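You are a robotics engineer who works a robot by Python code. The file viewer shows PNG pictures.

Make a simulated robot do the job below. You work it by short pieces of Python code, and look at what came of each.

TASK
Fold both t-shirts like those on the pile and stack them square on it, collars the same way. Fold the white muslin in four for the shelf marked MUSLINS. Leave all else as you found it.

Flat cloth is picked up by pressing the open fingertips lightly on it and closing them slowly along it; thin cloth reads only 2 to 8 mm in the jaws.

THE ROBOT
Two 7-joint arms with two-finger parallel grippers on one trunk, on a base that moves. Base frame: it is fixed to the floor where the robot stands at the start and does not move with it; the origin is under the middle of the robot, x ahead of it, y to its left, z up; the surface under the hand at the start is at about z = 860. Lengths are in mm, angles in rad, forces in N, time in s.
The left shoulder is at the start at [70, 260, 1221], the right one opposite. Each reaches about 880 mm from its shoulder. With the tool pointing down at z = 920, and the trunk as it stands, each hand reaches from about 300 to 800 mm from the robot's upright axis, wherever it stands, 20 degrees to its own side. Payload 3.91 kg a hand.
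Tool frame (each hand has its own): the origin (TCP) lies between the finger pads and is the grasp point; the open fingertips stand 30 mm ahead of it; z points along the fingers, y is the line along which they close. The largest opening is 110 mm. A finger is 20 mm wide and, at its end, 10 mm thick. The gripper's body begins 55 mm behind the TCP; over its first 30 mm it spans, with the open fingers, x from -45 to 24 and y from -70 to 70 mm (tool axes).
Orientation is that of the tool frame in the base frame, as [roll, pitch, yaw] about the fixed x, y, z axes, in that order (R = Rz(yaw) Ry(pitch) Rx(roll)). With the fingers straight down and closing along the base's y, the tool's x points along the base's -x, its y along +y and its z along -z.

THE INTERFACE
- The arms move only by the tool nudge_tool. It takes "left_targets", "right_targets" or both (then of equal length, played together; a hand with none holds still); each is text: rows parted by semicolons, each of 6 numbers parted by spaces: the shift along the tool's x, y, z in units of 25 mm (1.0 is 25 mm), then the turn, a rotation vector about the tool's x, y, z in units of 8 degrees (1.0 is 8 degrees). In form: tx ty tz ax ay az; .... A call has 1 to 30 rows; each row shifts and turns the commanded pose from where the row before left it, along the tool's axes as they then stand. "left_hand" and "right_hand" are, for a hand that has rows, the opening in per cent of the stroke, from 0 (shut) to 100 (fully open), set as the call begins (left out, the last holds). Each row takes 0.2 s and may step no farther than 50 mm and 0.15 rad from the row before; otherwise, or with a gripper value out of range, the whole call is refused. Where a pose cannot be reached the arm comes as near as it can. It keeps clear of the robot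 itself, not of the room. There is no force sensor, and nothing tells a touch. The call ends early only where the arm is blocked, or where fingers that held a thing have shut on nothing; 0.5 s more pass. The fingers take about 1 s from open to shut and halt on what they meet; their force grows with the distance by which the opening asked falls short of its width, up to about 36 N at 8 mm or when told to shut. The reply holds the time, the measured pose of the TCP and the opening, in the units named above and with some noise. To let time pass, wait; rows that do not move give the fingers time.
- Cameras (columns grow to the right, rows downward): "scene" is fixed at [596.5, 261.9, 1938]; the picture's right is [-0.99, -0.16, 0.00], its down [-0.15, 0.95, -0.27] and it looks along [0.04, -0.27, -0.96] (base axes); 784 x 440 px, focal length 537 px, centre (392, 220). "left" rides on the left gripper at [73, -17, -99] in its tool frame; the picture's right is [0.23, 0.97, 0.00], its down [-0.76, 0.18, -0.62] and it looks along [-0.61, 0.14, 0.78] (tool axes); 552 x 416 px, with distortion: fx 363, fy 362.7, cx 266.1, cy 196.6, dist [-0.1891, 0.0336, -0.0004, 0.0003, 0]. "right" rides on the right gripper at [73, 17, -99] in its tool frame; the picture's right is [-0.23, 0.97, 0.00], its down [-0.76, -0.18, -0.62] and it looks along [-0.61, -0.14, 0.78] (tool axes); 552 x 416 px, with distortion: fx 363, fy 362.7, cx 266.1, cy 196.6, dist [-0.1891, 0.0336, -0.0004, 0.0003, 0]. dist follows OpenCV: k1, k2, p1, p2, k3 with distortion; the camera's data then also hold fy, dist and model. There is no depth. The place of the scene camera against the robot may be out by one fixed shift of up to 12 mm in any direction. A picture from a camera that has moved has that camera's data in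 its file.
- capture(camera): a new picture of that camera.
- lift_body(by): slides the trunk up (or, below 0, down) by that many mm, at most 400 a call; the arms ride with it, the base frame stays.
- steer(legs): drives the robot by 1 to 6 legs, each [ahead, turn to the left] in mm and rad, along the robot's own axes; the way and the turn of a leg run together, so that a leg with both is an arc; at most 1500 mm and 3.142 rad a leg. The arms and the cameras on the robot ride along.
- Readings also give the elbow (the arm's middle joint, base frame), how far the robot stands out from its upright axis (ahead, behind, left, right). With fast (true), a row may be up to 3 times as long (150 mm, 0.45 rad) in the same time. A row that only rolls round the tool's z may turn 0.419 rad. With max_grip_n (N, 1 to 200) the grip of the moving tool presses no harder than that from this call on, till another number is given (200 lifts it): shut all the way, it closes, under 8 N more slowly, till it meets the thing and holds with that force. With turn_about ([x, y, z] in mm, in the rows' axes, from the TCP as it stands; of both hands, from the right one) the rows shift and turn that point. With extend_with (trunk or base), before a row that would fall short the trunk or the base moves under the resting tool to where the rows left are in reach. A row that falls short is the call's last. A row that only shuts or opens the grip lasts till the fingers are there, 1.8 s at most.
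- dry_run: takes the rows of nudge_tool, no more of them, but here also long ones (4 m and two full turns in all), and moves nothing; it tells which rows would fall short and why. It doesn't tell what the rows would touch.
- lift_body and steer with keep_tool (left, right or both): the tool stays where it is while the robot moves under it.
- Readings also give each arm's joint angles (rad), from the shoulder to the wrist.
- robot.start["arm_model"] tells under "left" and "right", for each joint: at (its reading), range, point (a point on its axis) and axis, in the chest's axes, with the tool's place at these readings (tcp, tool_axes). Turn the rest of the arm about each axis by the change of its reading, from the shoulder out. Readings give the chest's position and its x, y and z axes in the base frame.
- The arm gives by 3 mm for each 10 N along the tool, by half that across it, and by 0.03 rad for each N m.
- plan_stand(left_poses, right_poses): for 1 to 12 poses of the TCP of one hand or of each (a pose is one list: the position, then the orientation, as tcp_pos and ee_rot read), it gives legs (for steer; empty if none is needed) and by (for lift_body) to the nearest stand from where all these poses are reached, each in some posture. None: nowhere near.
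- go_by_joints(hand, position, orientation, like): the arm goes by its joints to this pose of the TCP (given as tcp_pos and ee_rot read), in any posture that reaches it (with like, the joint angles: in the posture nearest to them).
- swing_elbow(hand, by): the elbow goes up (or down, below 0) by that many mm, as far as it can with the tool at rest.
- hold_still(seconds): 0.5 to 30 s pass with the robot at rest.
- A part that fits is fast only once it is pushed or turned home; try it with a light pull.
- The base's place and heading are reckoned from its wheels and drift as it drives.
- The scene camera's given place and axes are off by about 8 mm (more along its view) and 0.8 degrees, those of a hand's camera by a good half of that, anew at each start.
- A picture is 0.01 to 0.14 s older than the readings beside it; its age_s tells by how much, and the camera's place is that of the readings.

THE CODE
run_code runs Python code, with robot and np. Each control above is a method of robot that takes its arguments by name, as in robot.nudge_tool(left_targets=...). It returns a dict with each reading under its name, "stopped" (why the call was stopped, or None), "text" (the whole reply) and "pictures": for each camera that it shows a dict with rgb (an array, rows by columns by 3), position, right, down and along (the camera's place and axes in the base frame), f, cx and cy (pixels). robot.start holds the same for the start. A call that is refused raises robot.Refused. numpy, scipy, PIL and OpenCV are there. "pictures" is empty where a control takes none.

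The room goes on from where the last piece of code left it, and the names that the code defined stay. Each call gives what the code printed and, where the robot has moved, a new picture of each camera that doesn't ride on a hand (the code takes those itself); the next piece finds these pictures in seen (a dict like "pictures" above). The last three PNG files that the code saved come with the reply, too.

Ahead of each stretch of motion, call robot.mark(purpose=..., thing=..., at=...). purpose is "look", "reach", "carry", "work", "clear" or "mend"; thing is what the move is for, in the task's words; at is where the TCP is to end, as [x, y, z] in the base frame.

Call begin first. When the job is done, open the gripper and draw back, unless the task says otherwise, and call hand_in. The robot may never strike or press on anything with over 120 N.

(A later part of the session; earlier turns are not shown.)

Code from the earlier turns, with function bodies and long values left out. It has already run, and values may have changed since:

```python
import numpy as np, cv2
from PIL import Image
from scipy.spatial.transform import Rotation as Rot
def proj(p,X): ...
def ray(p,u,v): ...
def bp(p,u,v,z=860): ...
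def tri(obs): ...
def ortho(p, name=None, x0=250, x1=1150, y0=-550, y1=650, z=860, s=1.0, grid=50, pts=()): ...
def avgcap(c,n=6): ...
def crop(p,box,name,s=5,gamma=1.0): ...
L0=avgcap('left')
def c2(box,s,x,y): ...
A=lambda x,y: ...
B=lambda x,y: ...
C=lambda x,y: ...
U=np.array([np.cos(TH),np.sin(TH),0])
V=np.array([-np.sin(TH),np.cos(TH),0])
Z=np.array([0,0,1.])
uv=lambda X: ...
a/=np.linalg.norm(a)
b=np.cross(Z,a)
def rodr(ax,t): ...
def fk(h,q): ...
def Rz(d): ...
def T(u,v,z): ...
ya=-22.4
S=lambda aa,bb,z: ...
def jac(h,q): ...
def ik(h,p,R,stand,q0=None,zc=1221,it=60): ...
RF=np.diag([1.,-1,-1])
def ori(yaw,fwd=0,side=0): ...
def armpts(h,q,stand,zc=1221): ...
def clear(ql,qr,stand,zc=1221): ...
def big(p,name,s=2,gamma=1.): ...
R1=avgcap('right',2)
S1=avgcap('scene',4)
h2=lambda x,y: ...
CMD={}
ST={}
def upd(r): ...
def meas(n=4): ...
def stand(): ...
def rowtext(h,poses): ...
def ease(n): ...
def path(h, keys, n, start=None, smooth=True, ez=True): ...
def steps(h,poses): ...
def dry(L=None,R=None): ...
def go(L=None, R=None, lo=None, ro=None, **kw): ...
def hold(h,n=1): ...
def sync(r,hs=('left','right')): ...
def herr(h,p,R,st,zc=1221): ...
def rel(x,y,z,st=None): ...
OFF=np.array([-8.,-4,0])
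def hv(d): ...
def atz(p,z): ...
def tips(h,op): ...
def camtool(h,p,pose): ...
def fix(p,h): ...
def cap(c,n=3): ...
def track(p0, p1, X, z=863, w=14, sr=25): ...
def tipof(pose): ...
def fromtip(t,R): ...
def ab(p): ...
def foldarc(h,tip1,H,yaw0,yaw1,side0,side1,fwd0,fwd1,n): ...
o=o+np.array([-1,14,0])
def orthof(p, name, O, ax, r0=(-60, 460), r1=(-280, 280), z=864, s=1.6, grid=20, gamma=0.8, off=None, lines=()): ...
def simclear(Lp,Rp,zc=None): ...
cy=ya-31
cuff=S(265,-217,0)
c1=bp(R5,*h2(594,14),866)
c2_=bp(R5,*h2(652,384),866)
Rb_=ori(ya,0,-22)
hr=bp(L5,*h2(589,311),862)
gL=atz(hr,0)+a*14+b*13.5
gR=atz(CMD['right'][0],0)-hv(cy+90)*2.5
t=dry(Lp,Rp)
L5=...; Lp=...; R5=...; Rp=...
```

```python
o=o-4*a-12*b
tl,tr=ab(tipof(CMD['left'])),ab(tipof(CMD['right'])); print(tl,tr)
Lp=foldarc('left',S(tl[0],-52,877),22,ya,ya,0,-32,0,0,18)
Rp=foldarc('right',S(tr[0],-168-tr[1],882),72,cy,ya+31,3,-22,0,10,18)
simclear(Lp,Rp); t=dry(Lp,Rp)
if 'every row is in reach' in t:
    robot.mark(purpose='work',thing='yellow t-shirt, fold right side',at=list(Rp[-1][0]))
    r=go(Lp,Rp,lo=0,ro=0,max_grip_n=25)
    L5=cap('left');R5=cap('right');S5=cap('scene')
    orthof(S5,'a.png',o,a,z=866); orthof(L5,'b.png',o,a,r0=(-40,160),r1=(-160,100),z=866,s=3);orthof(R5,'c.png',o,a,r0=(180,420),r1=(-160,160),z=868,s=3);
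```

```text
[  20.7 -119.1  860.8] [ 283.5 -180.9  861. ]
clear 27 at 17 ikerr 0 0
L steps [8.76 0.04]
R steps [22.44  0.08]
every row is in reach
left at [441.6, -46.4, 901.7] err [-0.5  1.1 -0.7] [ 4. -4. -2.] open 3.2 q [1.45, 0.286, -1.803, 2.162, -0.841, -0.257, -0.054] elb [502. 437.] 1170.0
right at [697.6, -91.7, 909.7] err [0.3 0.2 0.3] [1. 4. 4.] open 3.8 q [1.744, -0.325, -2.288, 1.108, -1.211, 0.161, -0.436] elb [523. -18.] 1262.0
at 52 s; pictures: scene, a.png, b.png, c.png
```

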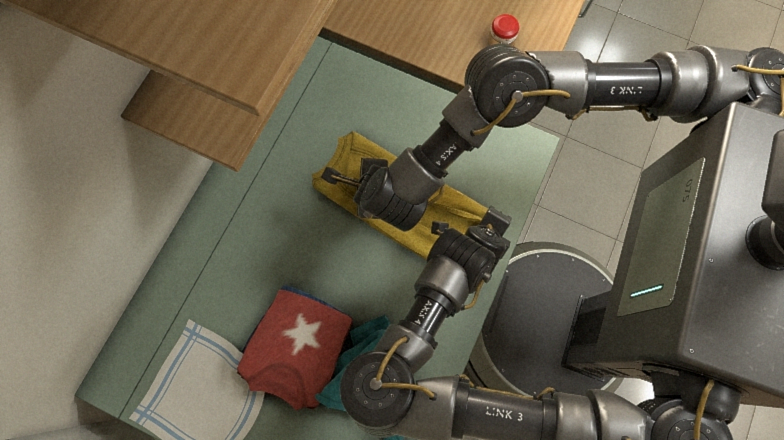

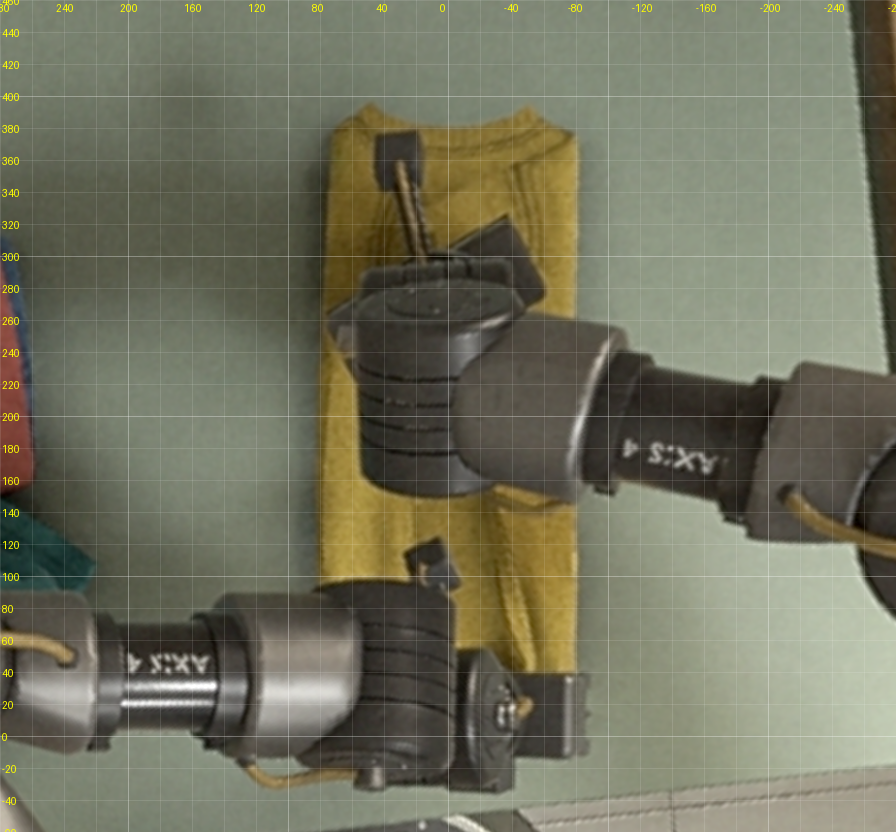

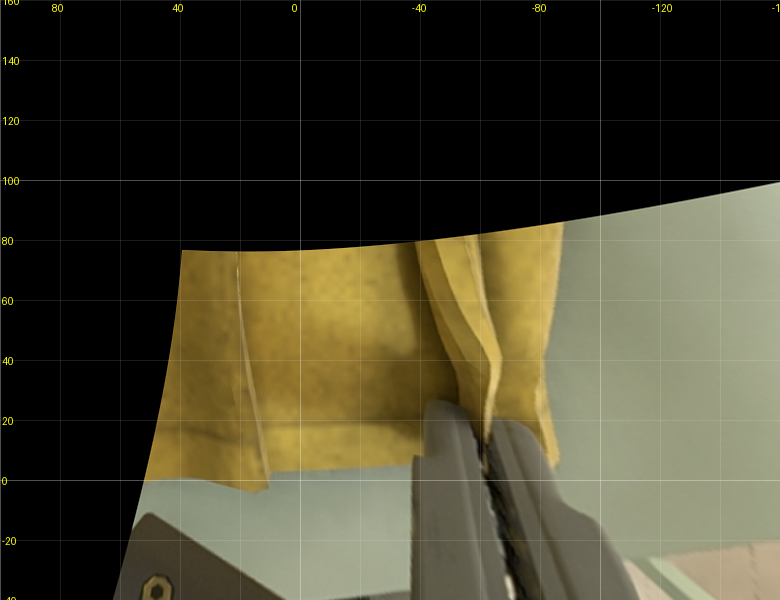

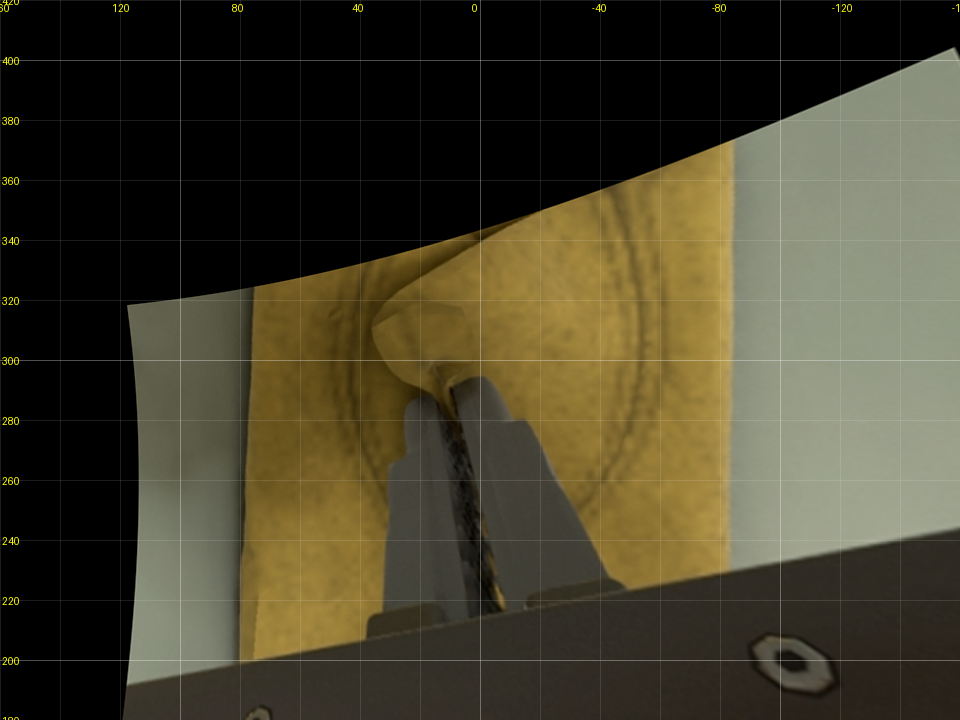

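```python
robot.mark(purpose='clear',thing='yellow t-shirt, right side',at=list(S(250,50,970)))
Rr=CMD['right'][1]
Lp=path('left',[(*fromtip(S(20,-50,879),ori(ya,0,-26)),2),(*fromtip(S(20,-25,876),ori(ya,0,-8)),5.5),(*fromtip(S(20,-3,876),ori(ya,0,-3)),8),(*fromtip(S(40,60,945),ori(ya,0,-8)),13)],13,ez=False)
Rp=path('right',[(*fromtip(S(282,15,885),Rr),2),(*fromtip(S(267,48,888),Rr),6),(*fromtip(S(265,50,915),ori(ya+27,10,-15)),8.5),(*fromtip(S(300,-20,960),ori(ya+10,10,0)),13)],13,ez=False)
simclear(Lp,Rp); t=dry(Lp,Rp)
if 'every row is in reach' in t:
    r=go(Lp,Rp,lo=24,ro=28)
    L5=cap('left');R5=cap('right');S5=cap('scene')
    big(L5,'a.png',gamma=.7);big(R5,'b.png',gamma=.7);orthof(S5,'c.png',o,a,z=866)
```

```text
clear 3 at 5 ikerr 0 0
L steps [27.72  0.09]
R steps [30.78  0.08]
every row is in reach
left at [497.4, 38.4, 974.1] err [-0.8  0.5 -0.6] [ 1. -3. -0.] open 24.2 q [1.817, 0.265, -1.826, 2.231, -1.141, 0.047, 0.175] elb [499. 430.] 1304.0
right at [701.7, -138.3, 989.9] err [ 0.3 -0.4  0.4] [-2. -3.  3.] open 27.8 q [1.822, 0.059, -1.953, 1.323, -1.225, 0.161, -0.267] elb [ 554. -152.] 1304.0
at 55 s; pictures: scene, a.png, b.png, c.png
```

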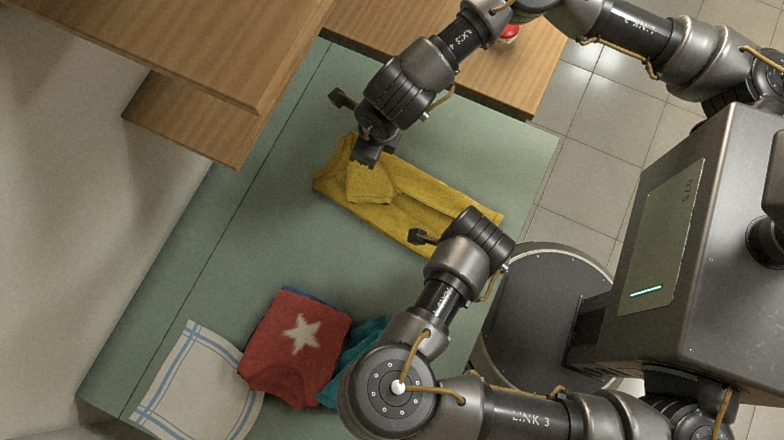

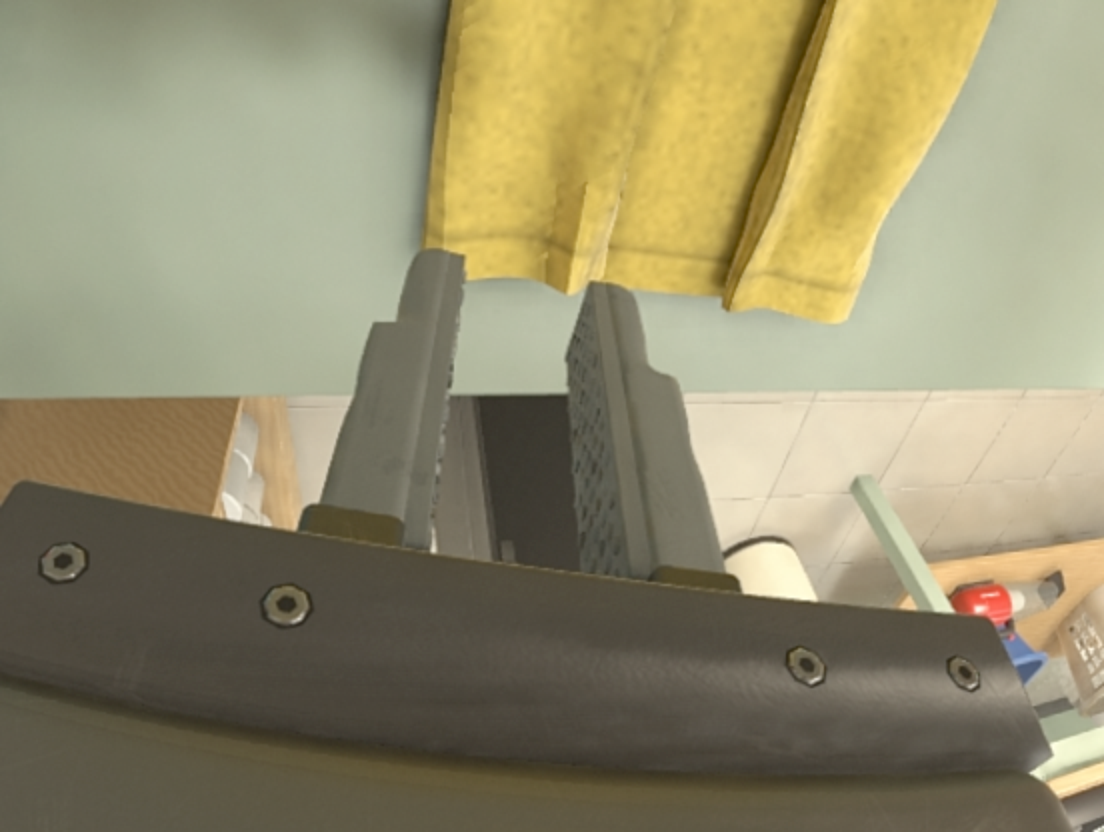

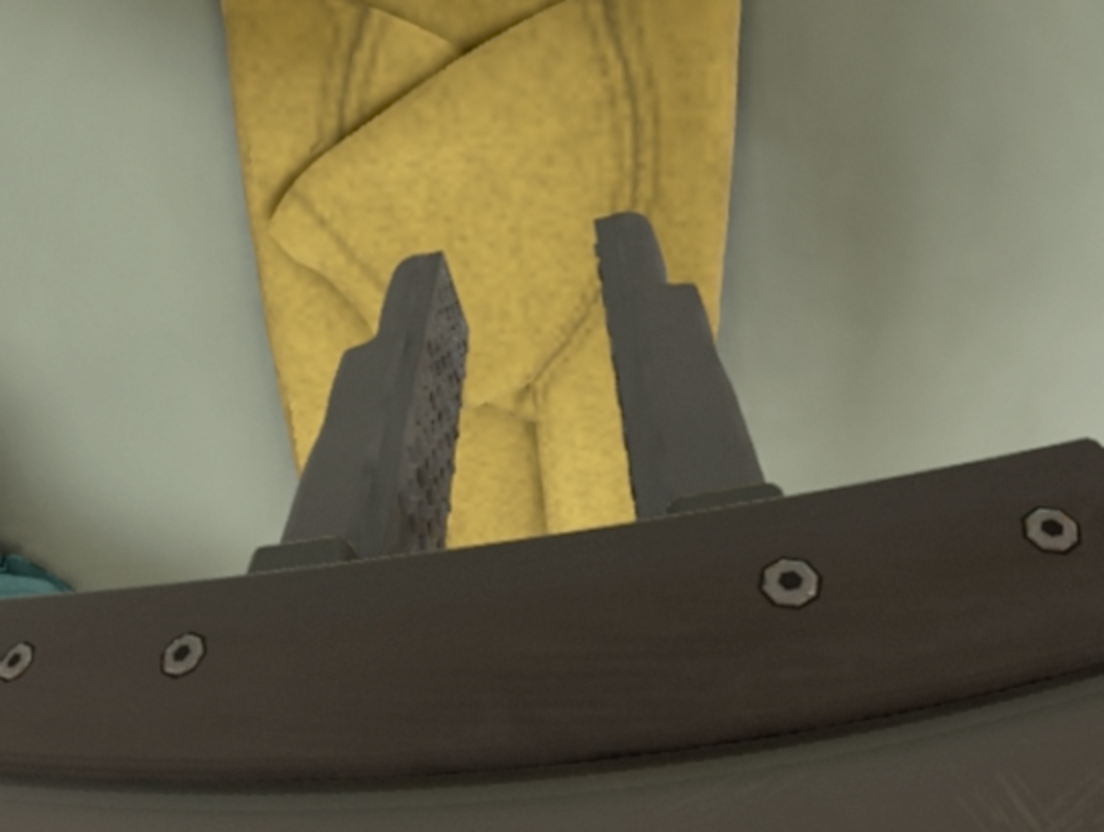

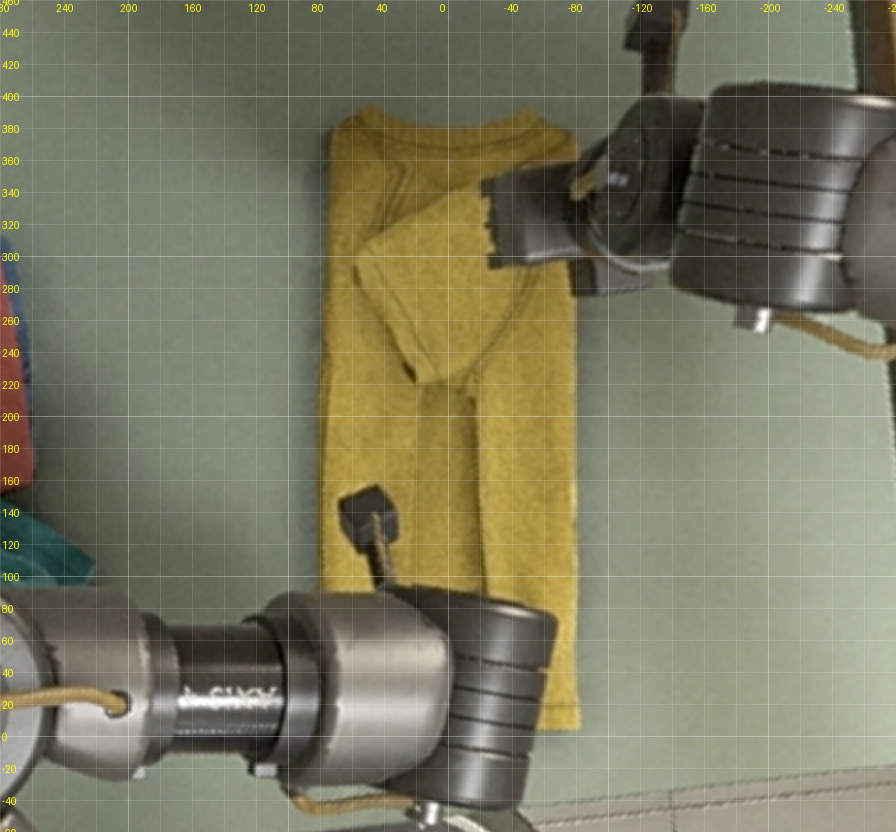

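```python
def ori2(yaw,fwd=0,side=0,spin=0):
    return Rz(yaw)@Rot.from_euler('y',-fwd,degrees=True).as_matrix()@Rot.from_euler('x',side,degrees=True).as_matrix()@Rz(spin)@RF
BOX={'low':((820,1040),(-900,248),(1178,1204)),'up':((710,1040),(-900,248),(1460,1486)),'wall':((-900,1100),(735,900),(0,2500)),'back':((1022,1200),(-900,900),(0,2500)),'unit':((-900,-100),(405,900),(0,2200)),'jar':((550,640),(-420,-325),(0,1000))}
def envclear(h,q,st,zc):
    P=armpts(h,q,st,zc); Q=np.c_[P[:,:3]@U,P[:,:3]@V,P[:,2]]; out={}
    for k,bx in BOX.items():
        bx=np.array(bx,float); d=np.linalg.norm(np.maximum(np.maximum(bx[:,0]-Q,Q-bx[:,1]),0),axis=1)-P[:,3]; out[k]=d.min()
    return out
def simclear(Lp,Rp,zc=None):
    zc=ST['chest position'][2] if zc is None else zc
    q={'left':np.array(ST['left_joint angles']),'right':np.array(ST['right_joint angles'])}; st=stand(); out=[]; n=len(Lp or Rp); env={}
    for i in range(n):
        e={'left':0,'right':0}
        for h,P in(('left',Lp),('right',Rp)):
            if P:
                q[h],e[h]=ik(h,*P[i],st,q[h],zc)
                for k,d in envclear(h,q[h],st,zc).items():
                    if d<env.get(h[0]+'_'+k,(90,))[0]: env[h[0]+'_'+k]=(round(d),i)
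        out.append((round(clear(q['left'],q['right'],st,zc)),round(e['left']),round(e['right'])))
    print('clear',min(x[0] for x in out),'at',np.argmin([x[0] for x in out]),'ikerr',max(x[1] for x in out),max(x[2] for x in out),'env',env,'qend',q['left'],q['right'])
    return out
def ok(Lp,Rp=None):
    simclear(Lp,Rp); return 'every row is in reach' in dry(Lp,Rp)
Lp=path('left',[(*fromtip(S(25,75,930),ori2(ya,2,-11,55)),6),(*fromtip(S(18,62,895),ori2(ya,4,-12,90)),10)],18)
Rp=path('right',[(*fromtip(S(110,-90,950),ori2(ya,5,10,-50)),6),(*fromtip(S(18,-64,895),ori2(ya,4,12,-90)),10)],18)
if ok(Lp,Rp):
    robot.mark(purpose='reach',thing='yellow t-shirt, hem',at=list(Lp[-1][0]-30*Z))
    r=go(Lp,Rp,lo=38,ro=38)
    L5=cap('left');R5=cap('right');S5=cap('scene')
    big(L5,'a.png',gamma=.7);big(R5,'b.png',gamma=.7);orthof(S5,'c.png',o,a,z=866)
```

```text
clear 84 at 17 ikerr 0 0 env {'r_low': (72, 0)} qend [ 1.68  0.32 -1.88  2.33 -1.1  -0.22  1.73] [ 1.61  0.12 -1.78  2.41 -1.32 -0.34  2.46]
L steps [5.98 0.11]
R steps [22.43  0.12]
every row is in reach
left at [477.1, 51.0, 923.5] err [-0.4  0.2 -0.8] [-2.  1. -1.] open 38.2 q [1.676, 0.316, -1.871, 2.332, -1.11, -0.22, 1.74] elb [501. 449.] 1248.0
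right at [424.9, -78.0, 924.8] err [ 0.2 -0.8  0.5] [ 2. -1.  1.] open 37.8 q [1.712, 0.112, -1.901, 2.412, -1.169, -0.342, 2.433] elb [ 563. -171.] 1262.0
at 59 s; pictures: scene, a.png, b.png, c.png
```

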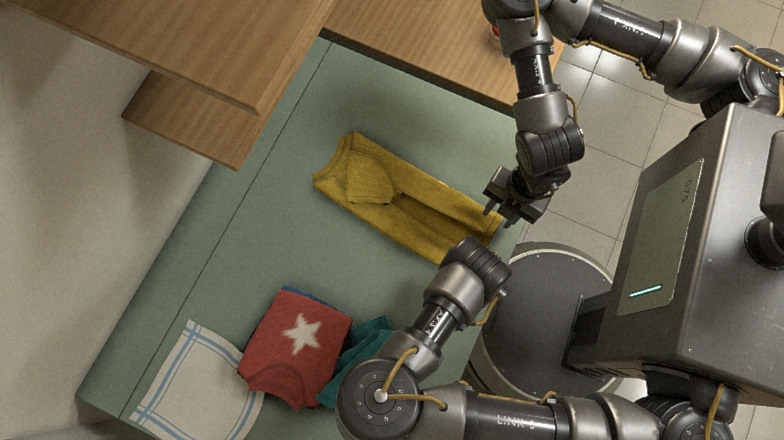

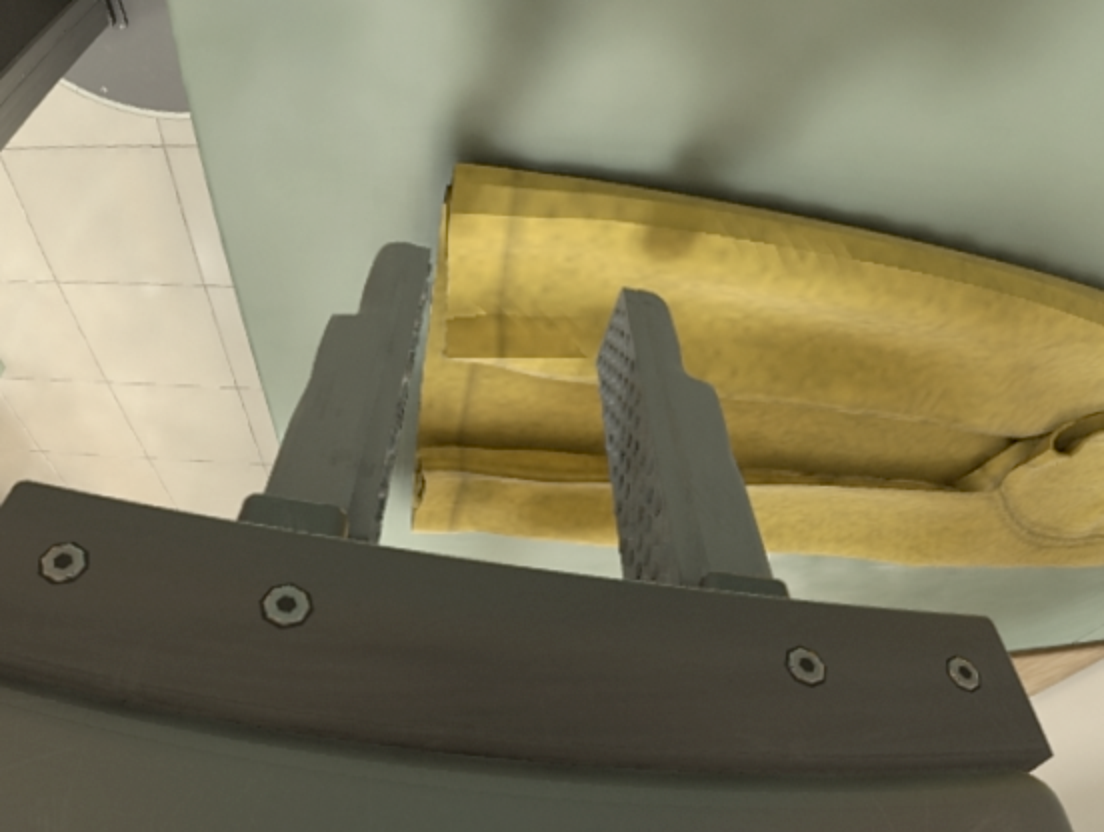

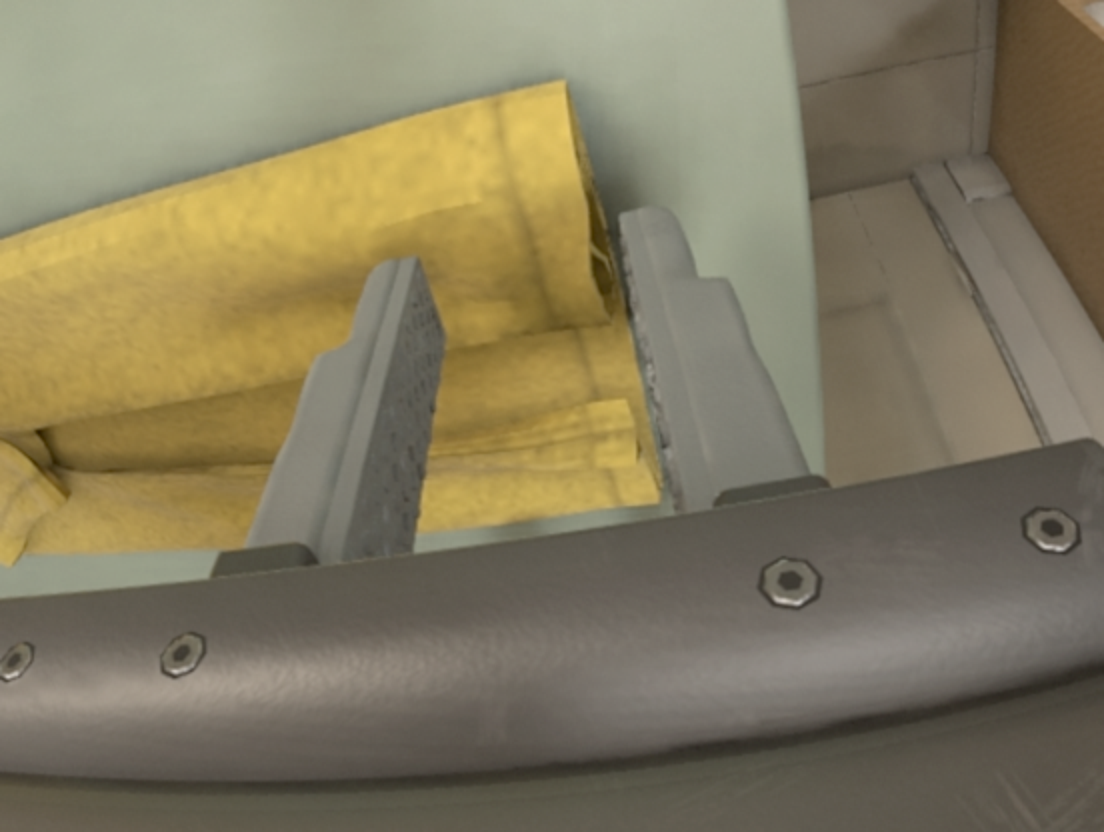

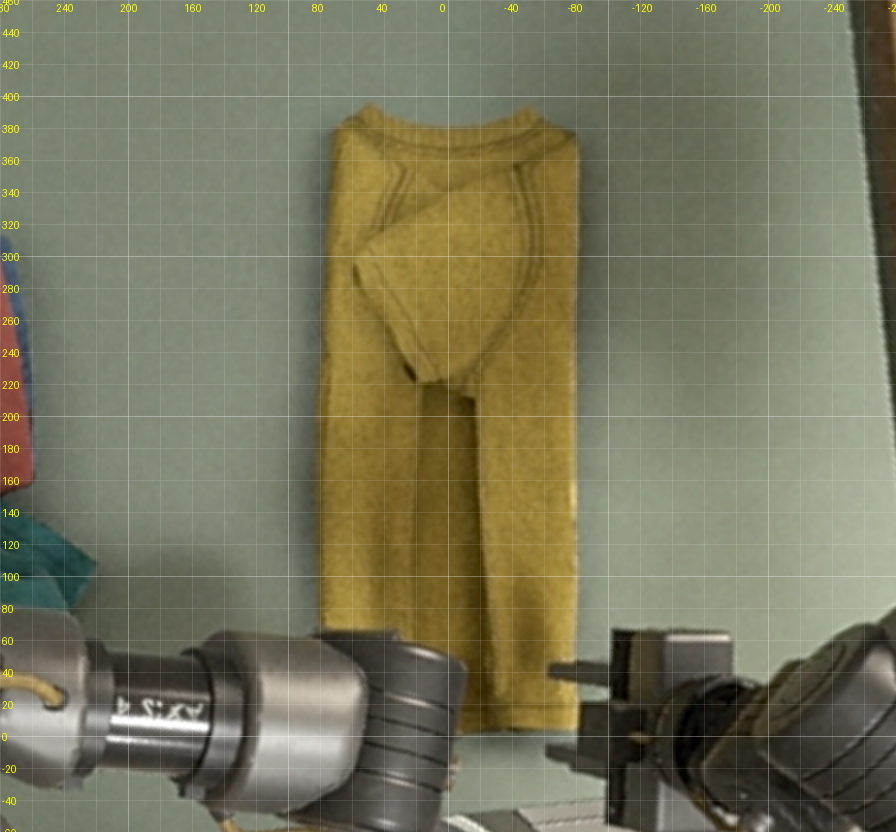

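```python
print('L',ab(bp(L5,*h2(455,165),868)),ab(bp(L5,*h2(444,200),863)),ab(bp(L5,*h2(420,420),862)))
print('R',ab(bp(R5,*h2(566,80),870)),ab(bp(R5,*h2(600,205),862)),ab(bp(R5,*h2(625,330),862)))
def quad(ps,name):
    rows=[np.hstack([(255*(p['rgb']/255.)**.75).astype(np.uint8) for p in ps[i:i+2]]) for i in range(0,len(ps),2)]
    im=Image.fromarray(np.vstack(rows)); im.resize((int(im.width*1.4),int(im.height*1.4)),Image.BICUBIC).save(name)
robot.mark(purpose='work',thing='yellow t-shirt, pinch the hem',at=list(S(18,62,892)))
Lp=path('left',[fromtip(S(16.5,60,862.5),CMD['left'][1])],6); Rp=path('right',[fromtip(S(18,-63,862.5),CMD['right'][1])],6)
r=go(Lp,Rp); L6=cap('left');R6=cap('right')
quad([L6,R6],'a.png')
```

```text
L [  0.5  77.1 868. ] [ -0.4  63.5 863. ] [  3.3 -26.3 862. ]
R [  5.4 -91.6 870. ] [  4.3 -54.5 862. ] [  4.1 -10.8 862. ]
left at [474.7, 49.4, 893.5] err [-0.6 -0.1  1.7] [-4. -4. -2.] open 38.3 q [1.597, 0.305, -1.902, 2.292, -1.103, -0.298, 1.689] elb [504. 446.] 1218.0
right at [424.7, -77.0, 893.0] err [-0.4 -0.7  1.2] [ 4. -2.  3.] open 37.6 q [1.623, 0.11, -1.946, 2.361, -1.169, -0.424, 2.374] elb [ 565. -170.] 1228.0
at 61 s; pictures: scene, a.png
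```

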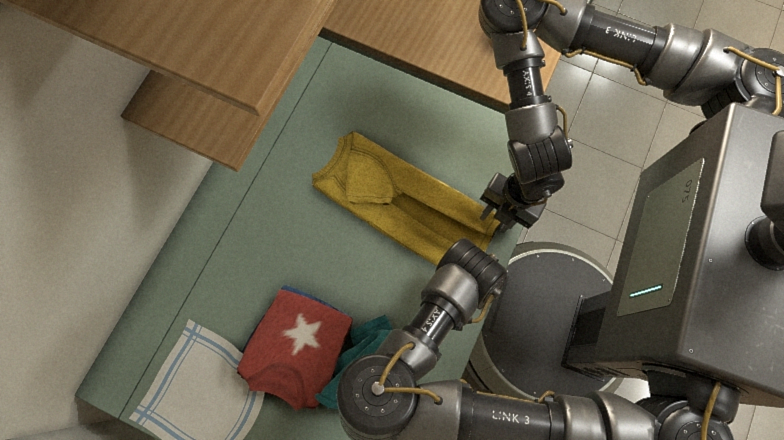

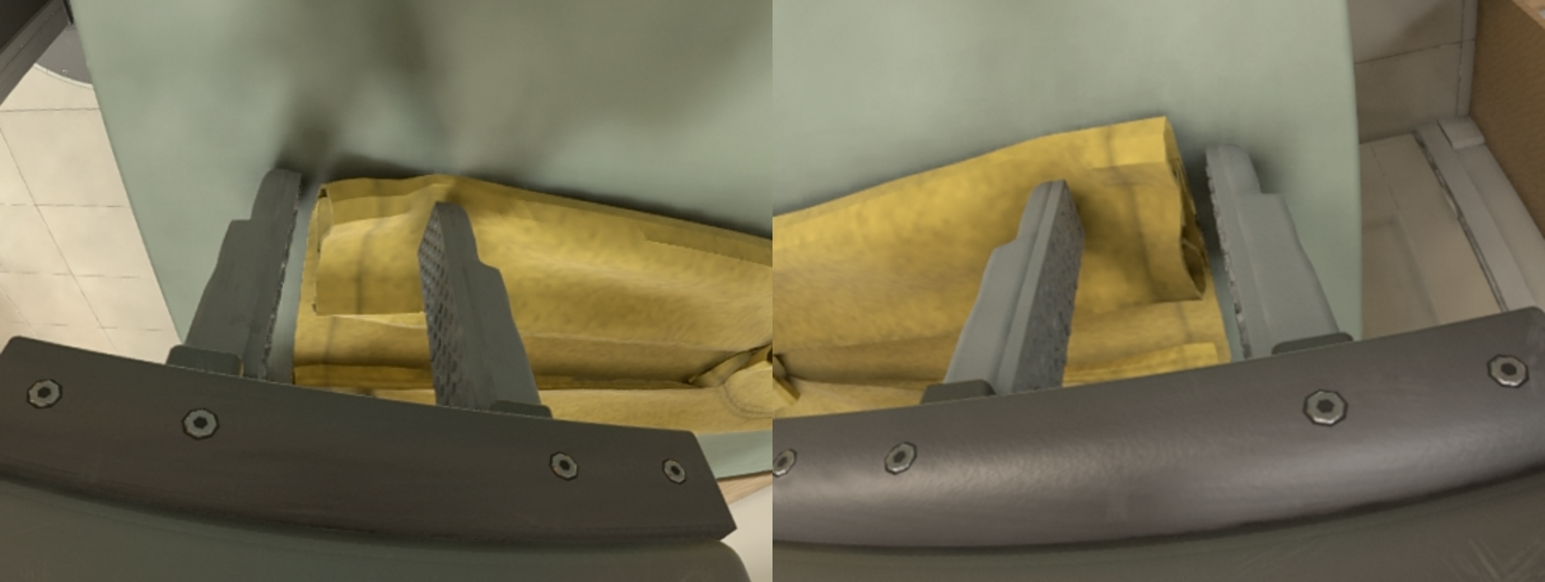

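```python
t0=r['t']; r=go(hold('left'),hold('right'),lo=0,ro=0,max_grip_n=7); print(r['t']-t0)
L6=cap('left');R6=cap('right');S6=cap('scene')
quad([L6,R6],'a.png');orthof(S6,'c.png',o,a,z=866)
print(track(S5,S6,S(390,45,0)-OFF),track(S5,S6,S(390,-50,0)-OFF))
```

```text
left at [474.3, 49.1, 894.5] err [-1.  -0.4  2.7] [-3. -9. -1.] open 6.2 q [1.602, 0.298, -1.911, 2.295, -1.1, -0.304, 1.7] elb [505. 443.] 1221.0
right at [424.8, -76.7, 893.6] err [-0.3 -0.4  1.8] [ 0. -6. -0.] open 6.8 q [1.625, 0.105, -1.948, 2.361, -1.175, -0.428, 2.382] elb [ 565. -168.] 1229.0
3.0
(array([-11.5,  12. ,   0. ]), 0.99) (array([-9., 11.,  0.]), 0.98)
at 64 s; pictures: scene, a.png, c.png
```

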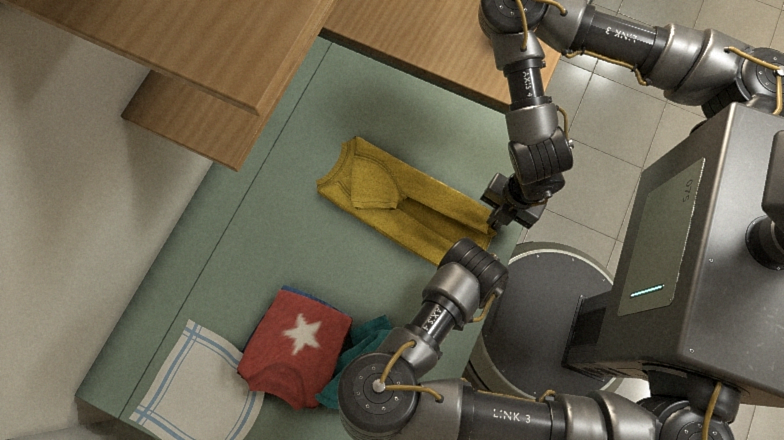

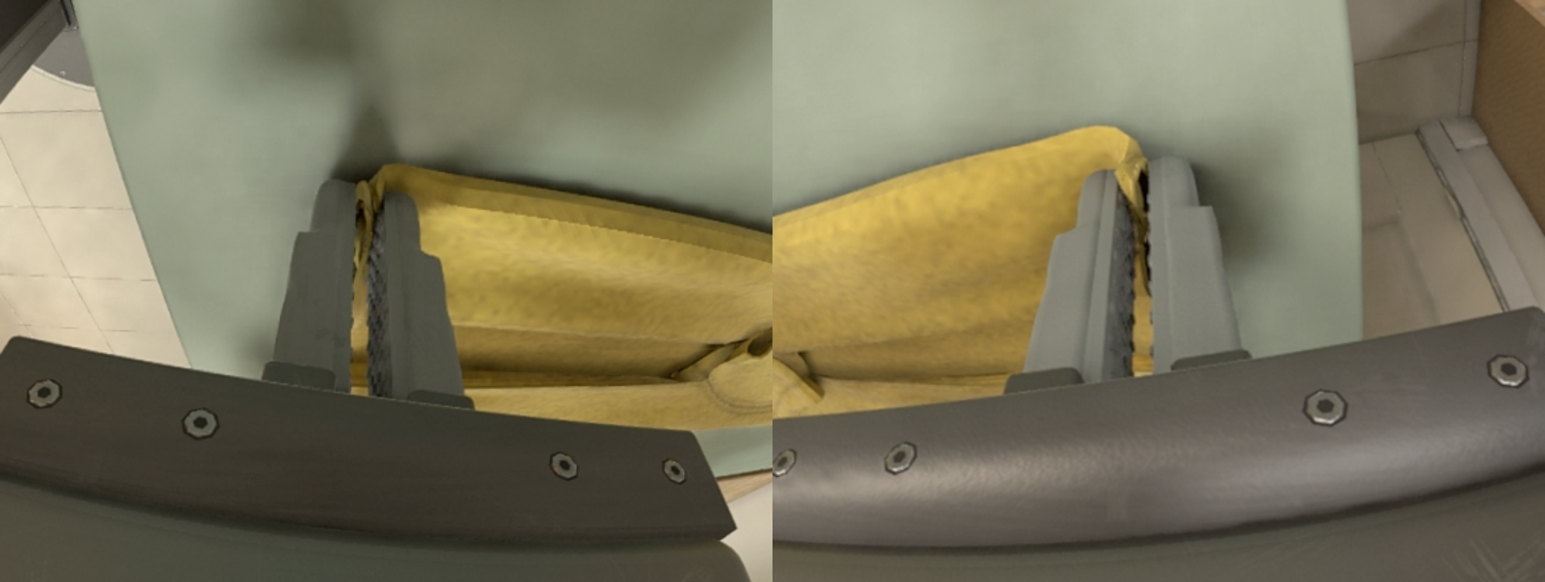

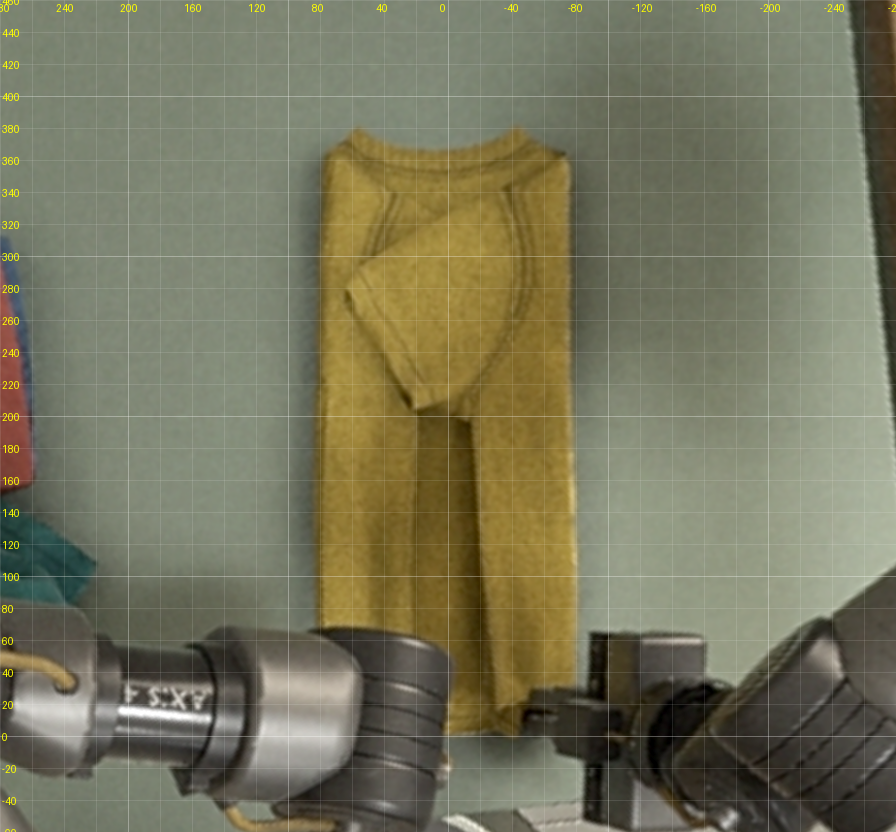

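```python
def arc(h,tip1,H,Rf,n):
    t0=tipof(CMD[h]); out=[]
    for s in ease(n):
        th=np.pi*s; w=(1-np.cos(th))/2
        out.append(fromtip(t0+(tip1-t0)*w+Z*H*np.sin(th),Rf(s)))
    return out
Lp=arc('left',S(334,61.5,888),120,lambda s:ori2(ya,4+10*s**2,-12,90),22)
Rp=arc('right',S(334,-62,888),120,lambda s:ori2(ya,4+10*s**2,12,-90),22)
if ok(Lp,Rp):
    robot.mark(purpose='work',thing='yellow t-shirt, fold in half',at=list(Lp[-1][0]))
    r=go(Lp,Rp,lo=0,ro=0,max_grip_n=25)
    L6=cap('left');R6=cap('right');S6=cap('scene')
    quad([L6,R6],'a.png');orthof(S6,'c.png',o,a,z=872,r0=(100,460),r1=(-200,200),s=2.4)
```

```text
clear 81 at 0 ikerr 0 0 env {'l_low': (65, 17)} qend [ 1.64  0.04 -2.    1.07 -0.9   0.21  0.91] [ 1.68  0.28 -1.98  1.45 -0.95 -0.05  1.37]
L steps [28.73  0.01]
R steps [28.6   0.01]
every row is in reach
left at [763.5, -68.1, 915.7] err [-1.3  0.  -0.8] [ 0.  2. -3.] open 5.0 q [1.635, 0.035, -1.983, 1.061, -0.915, 0.202, 0.894] elb [521. 346.] 1233.0
right at [712.9, -194.2, 916.0] err [-0.1 -0.3 -0.5] [-1.  3. -2.] open 4.1 q [1.679, 0.284, -1.983, 1.436, -0.953, -0.044, 1.356] elb [ 562. -237.] 1248.0
at 69 s; pictures: scene, a.png, c.png
```

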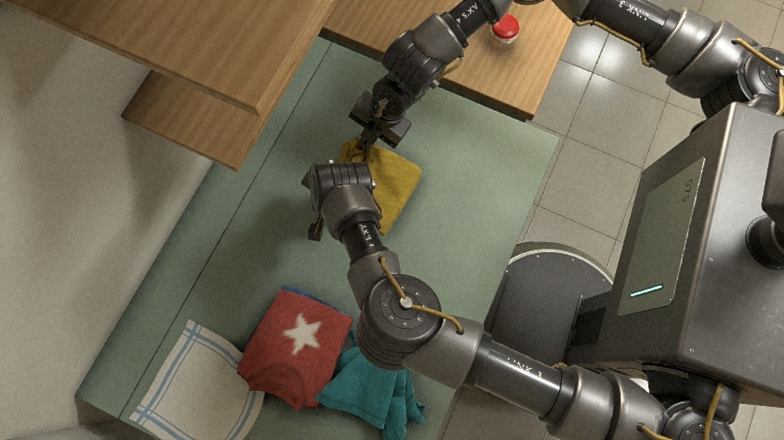

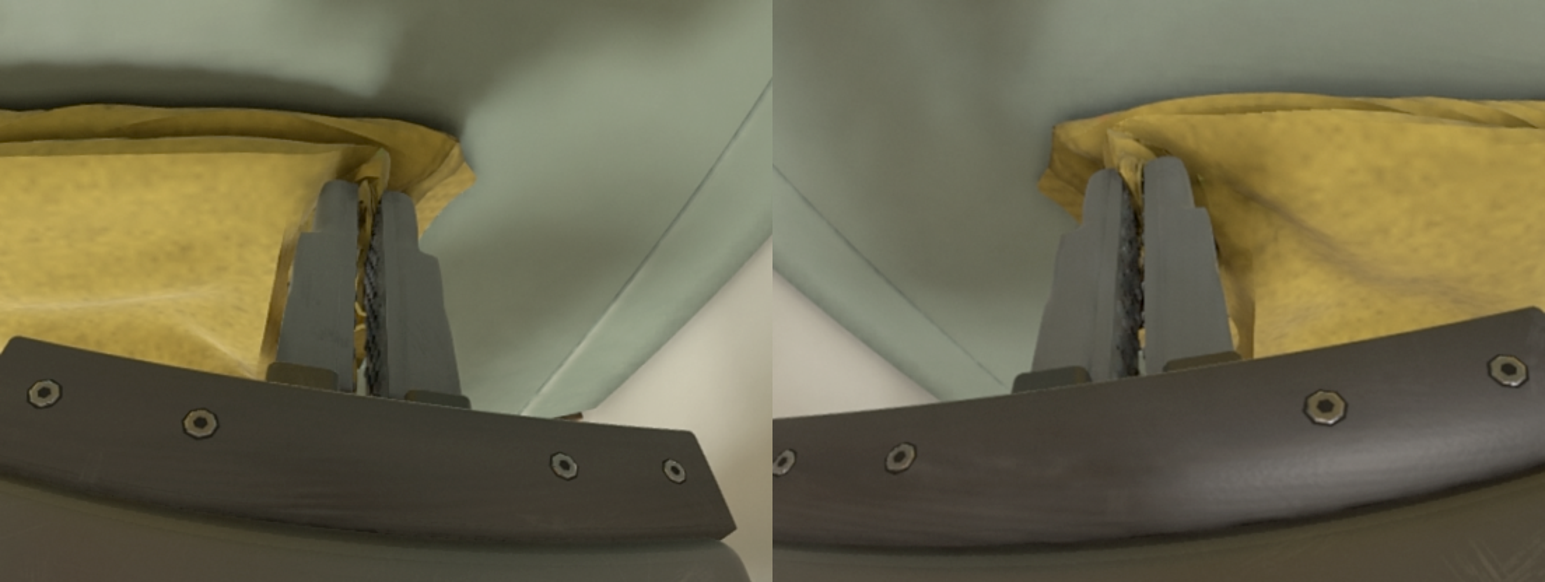

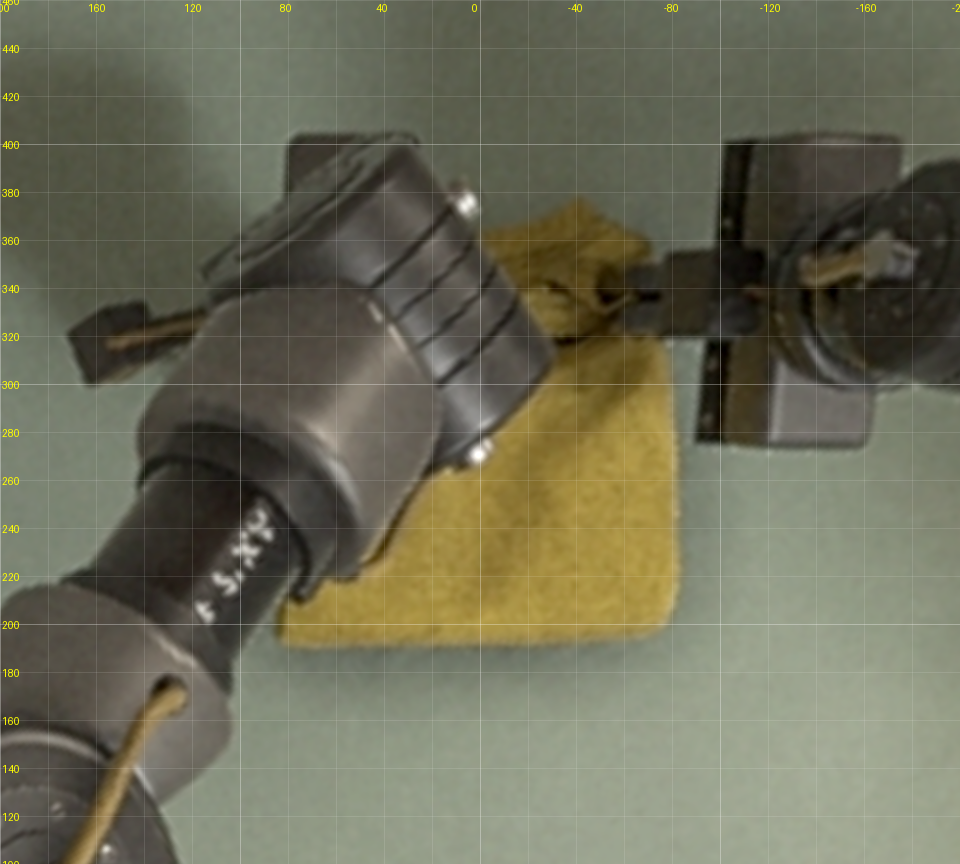

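```python
Lp=path('left',[(*fromtip(S(336,61,889),ori2(ya,16,-12,90)),2),(*fromtip(S(378,58,889),ori2(ya,24,-12,90)),7),(*fromtip(S(375,75,925),ori2(ya,26,-14,88)),10),(*fromtip(S(320,130,960),ori2(ya,20,-14,80)),14)],14,ez=False)
Rp=path('right',[(*fromtip(S(336,-62,889),ori2(ya,16,12,-90)),2),(*fromtip(S(378,-58,889),ori2(ya,24,12,-90)),7),(*fromtip(S(375,-75,925),ori2(ya,26,14,-88)),10),(*fromtip(S(310,-140,970),ori2(ya,20,14,-75)),14)],14,ez=False)
if ok(Lp,Rp):
    robot.mark(purpose='clear',thing='yellow t-shirt, hem',at=list(Lp[-1][0]))
    r=go(Lp,Rp,lo=26,ro=26)
    L6=cap('left');R6=cap('right');S6=cap('scene')
    quad([L6,R6],'a.png');orthof(S6,'c.png',o,a,z=872,r0=(100,460),r1=(-200,200),s=2.4)
```

```text
clear 72 at 5 ikerr 0 0 env {'l_low': (66, 10), 'r_low': (89, 5)} qend [ 1.79  0.29 -1.98  1.39 -0.85  0.14  0.75] [ 1.89  0.54 -2.02  1.85 -0.96 -0.14  1.19]
L steps [26.64  0.04]
R steps [32.89  0.06]
every row is in reach
left at [774.2, 2.7, 987.2] err [-1.5  0.1 -0.2] [-1. -0. -4.] open 26.2 q [1.805, 0.288, -2.014, 1.401, -0.822, 0.15, 0.773] elb [498. 439.] 1293.0
right at [657.6, -257.9, 997.7] err [-0.4 -1.2  0.3] [ 5.  2. -4.] open 26.2 q [1.901, 0.541, -2.035, 1.845, -0.941, -0.124, 1.189] elb [ 524. -333.] 1317.0
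at 73 s; pictures: scene, a.png, c.png
```

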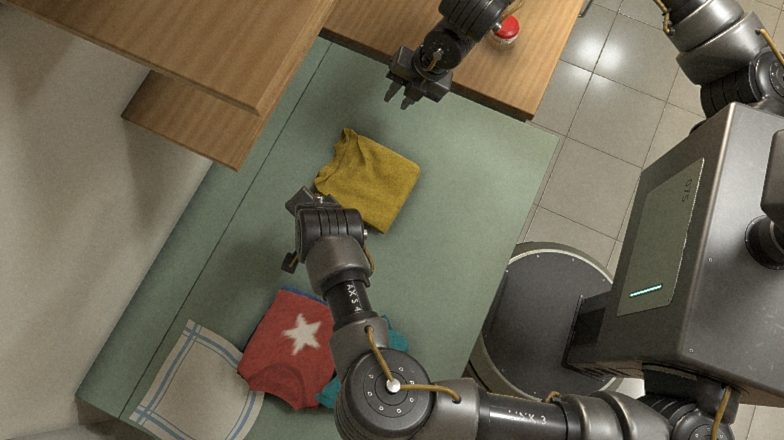

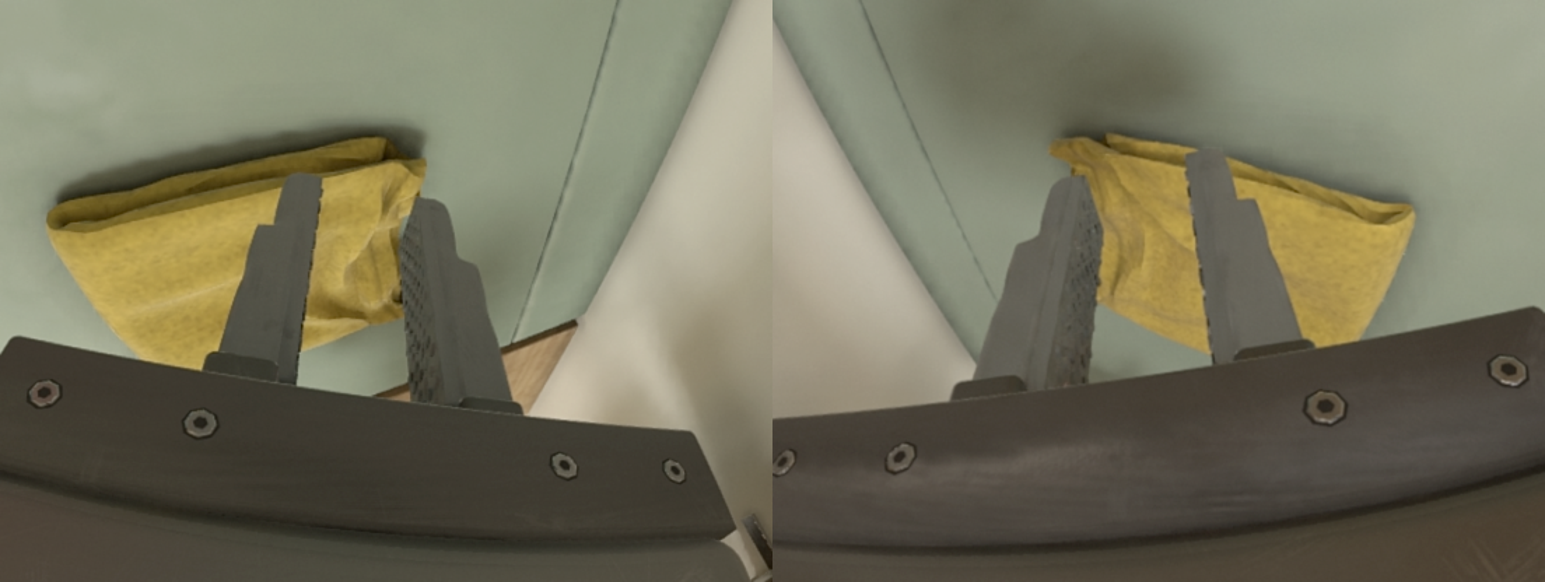

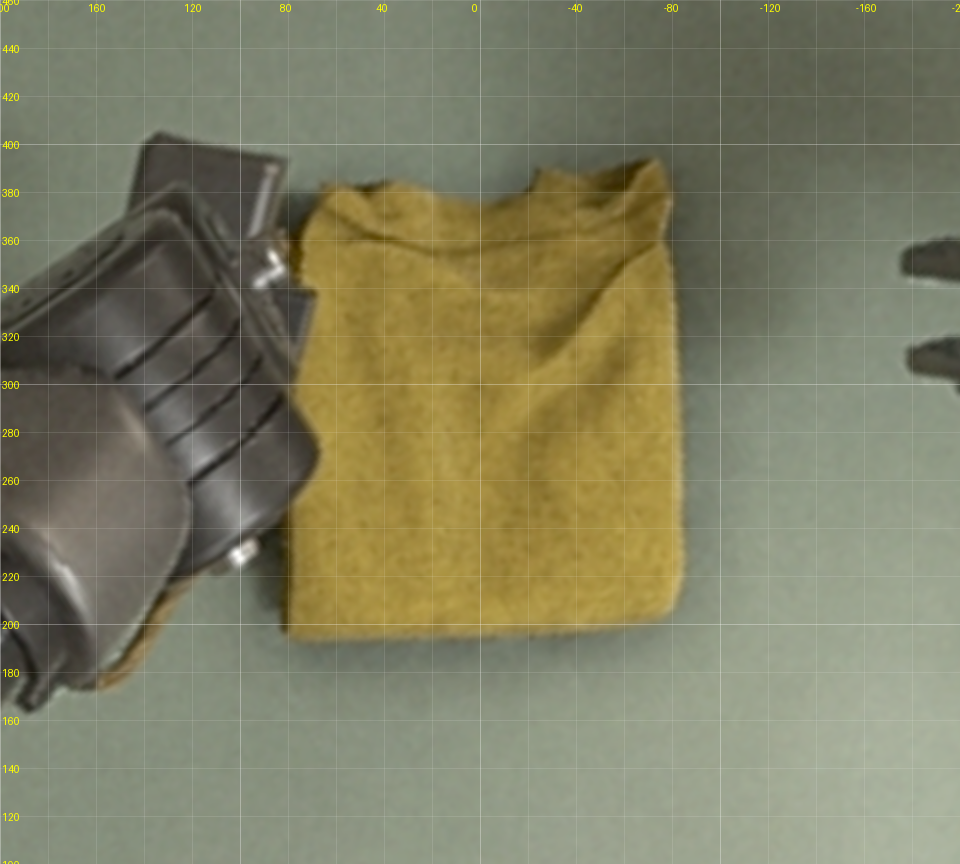

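```python
O0=np.zeros(3)
orthof(S1,'a.png',O0,U,r0=(380,800),r1=(250,700),z=892,s=2.4)
orthof(L0,'b.png',O0,U,r0=(380,800),r1=(250,700),z=892,s=2.4)
orthof(R1,'c.png',O0,U,r0=(380,800),r1=(250,700),z=892,s=2.4);
```

```text
at 73 s; pictures: a.png, b.png, c.png
```

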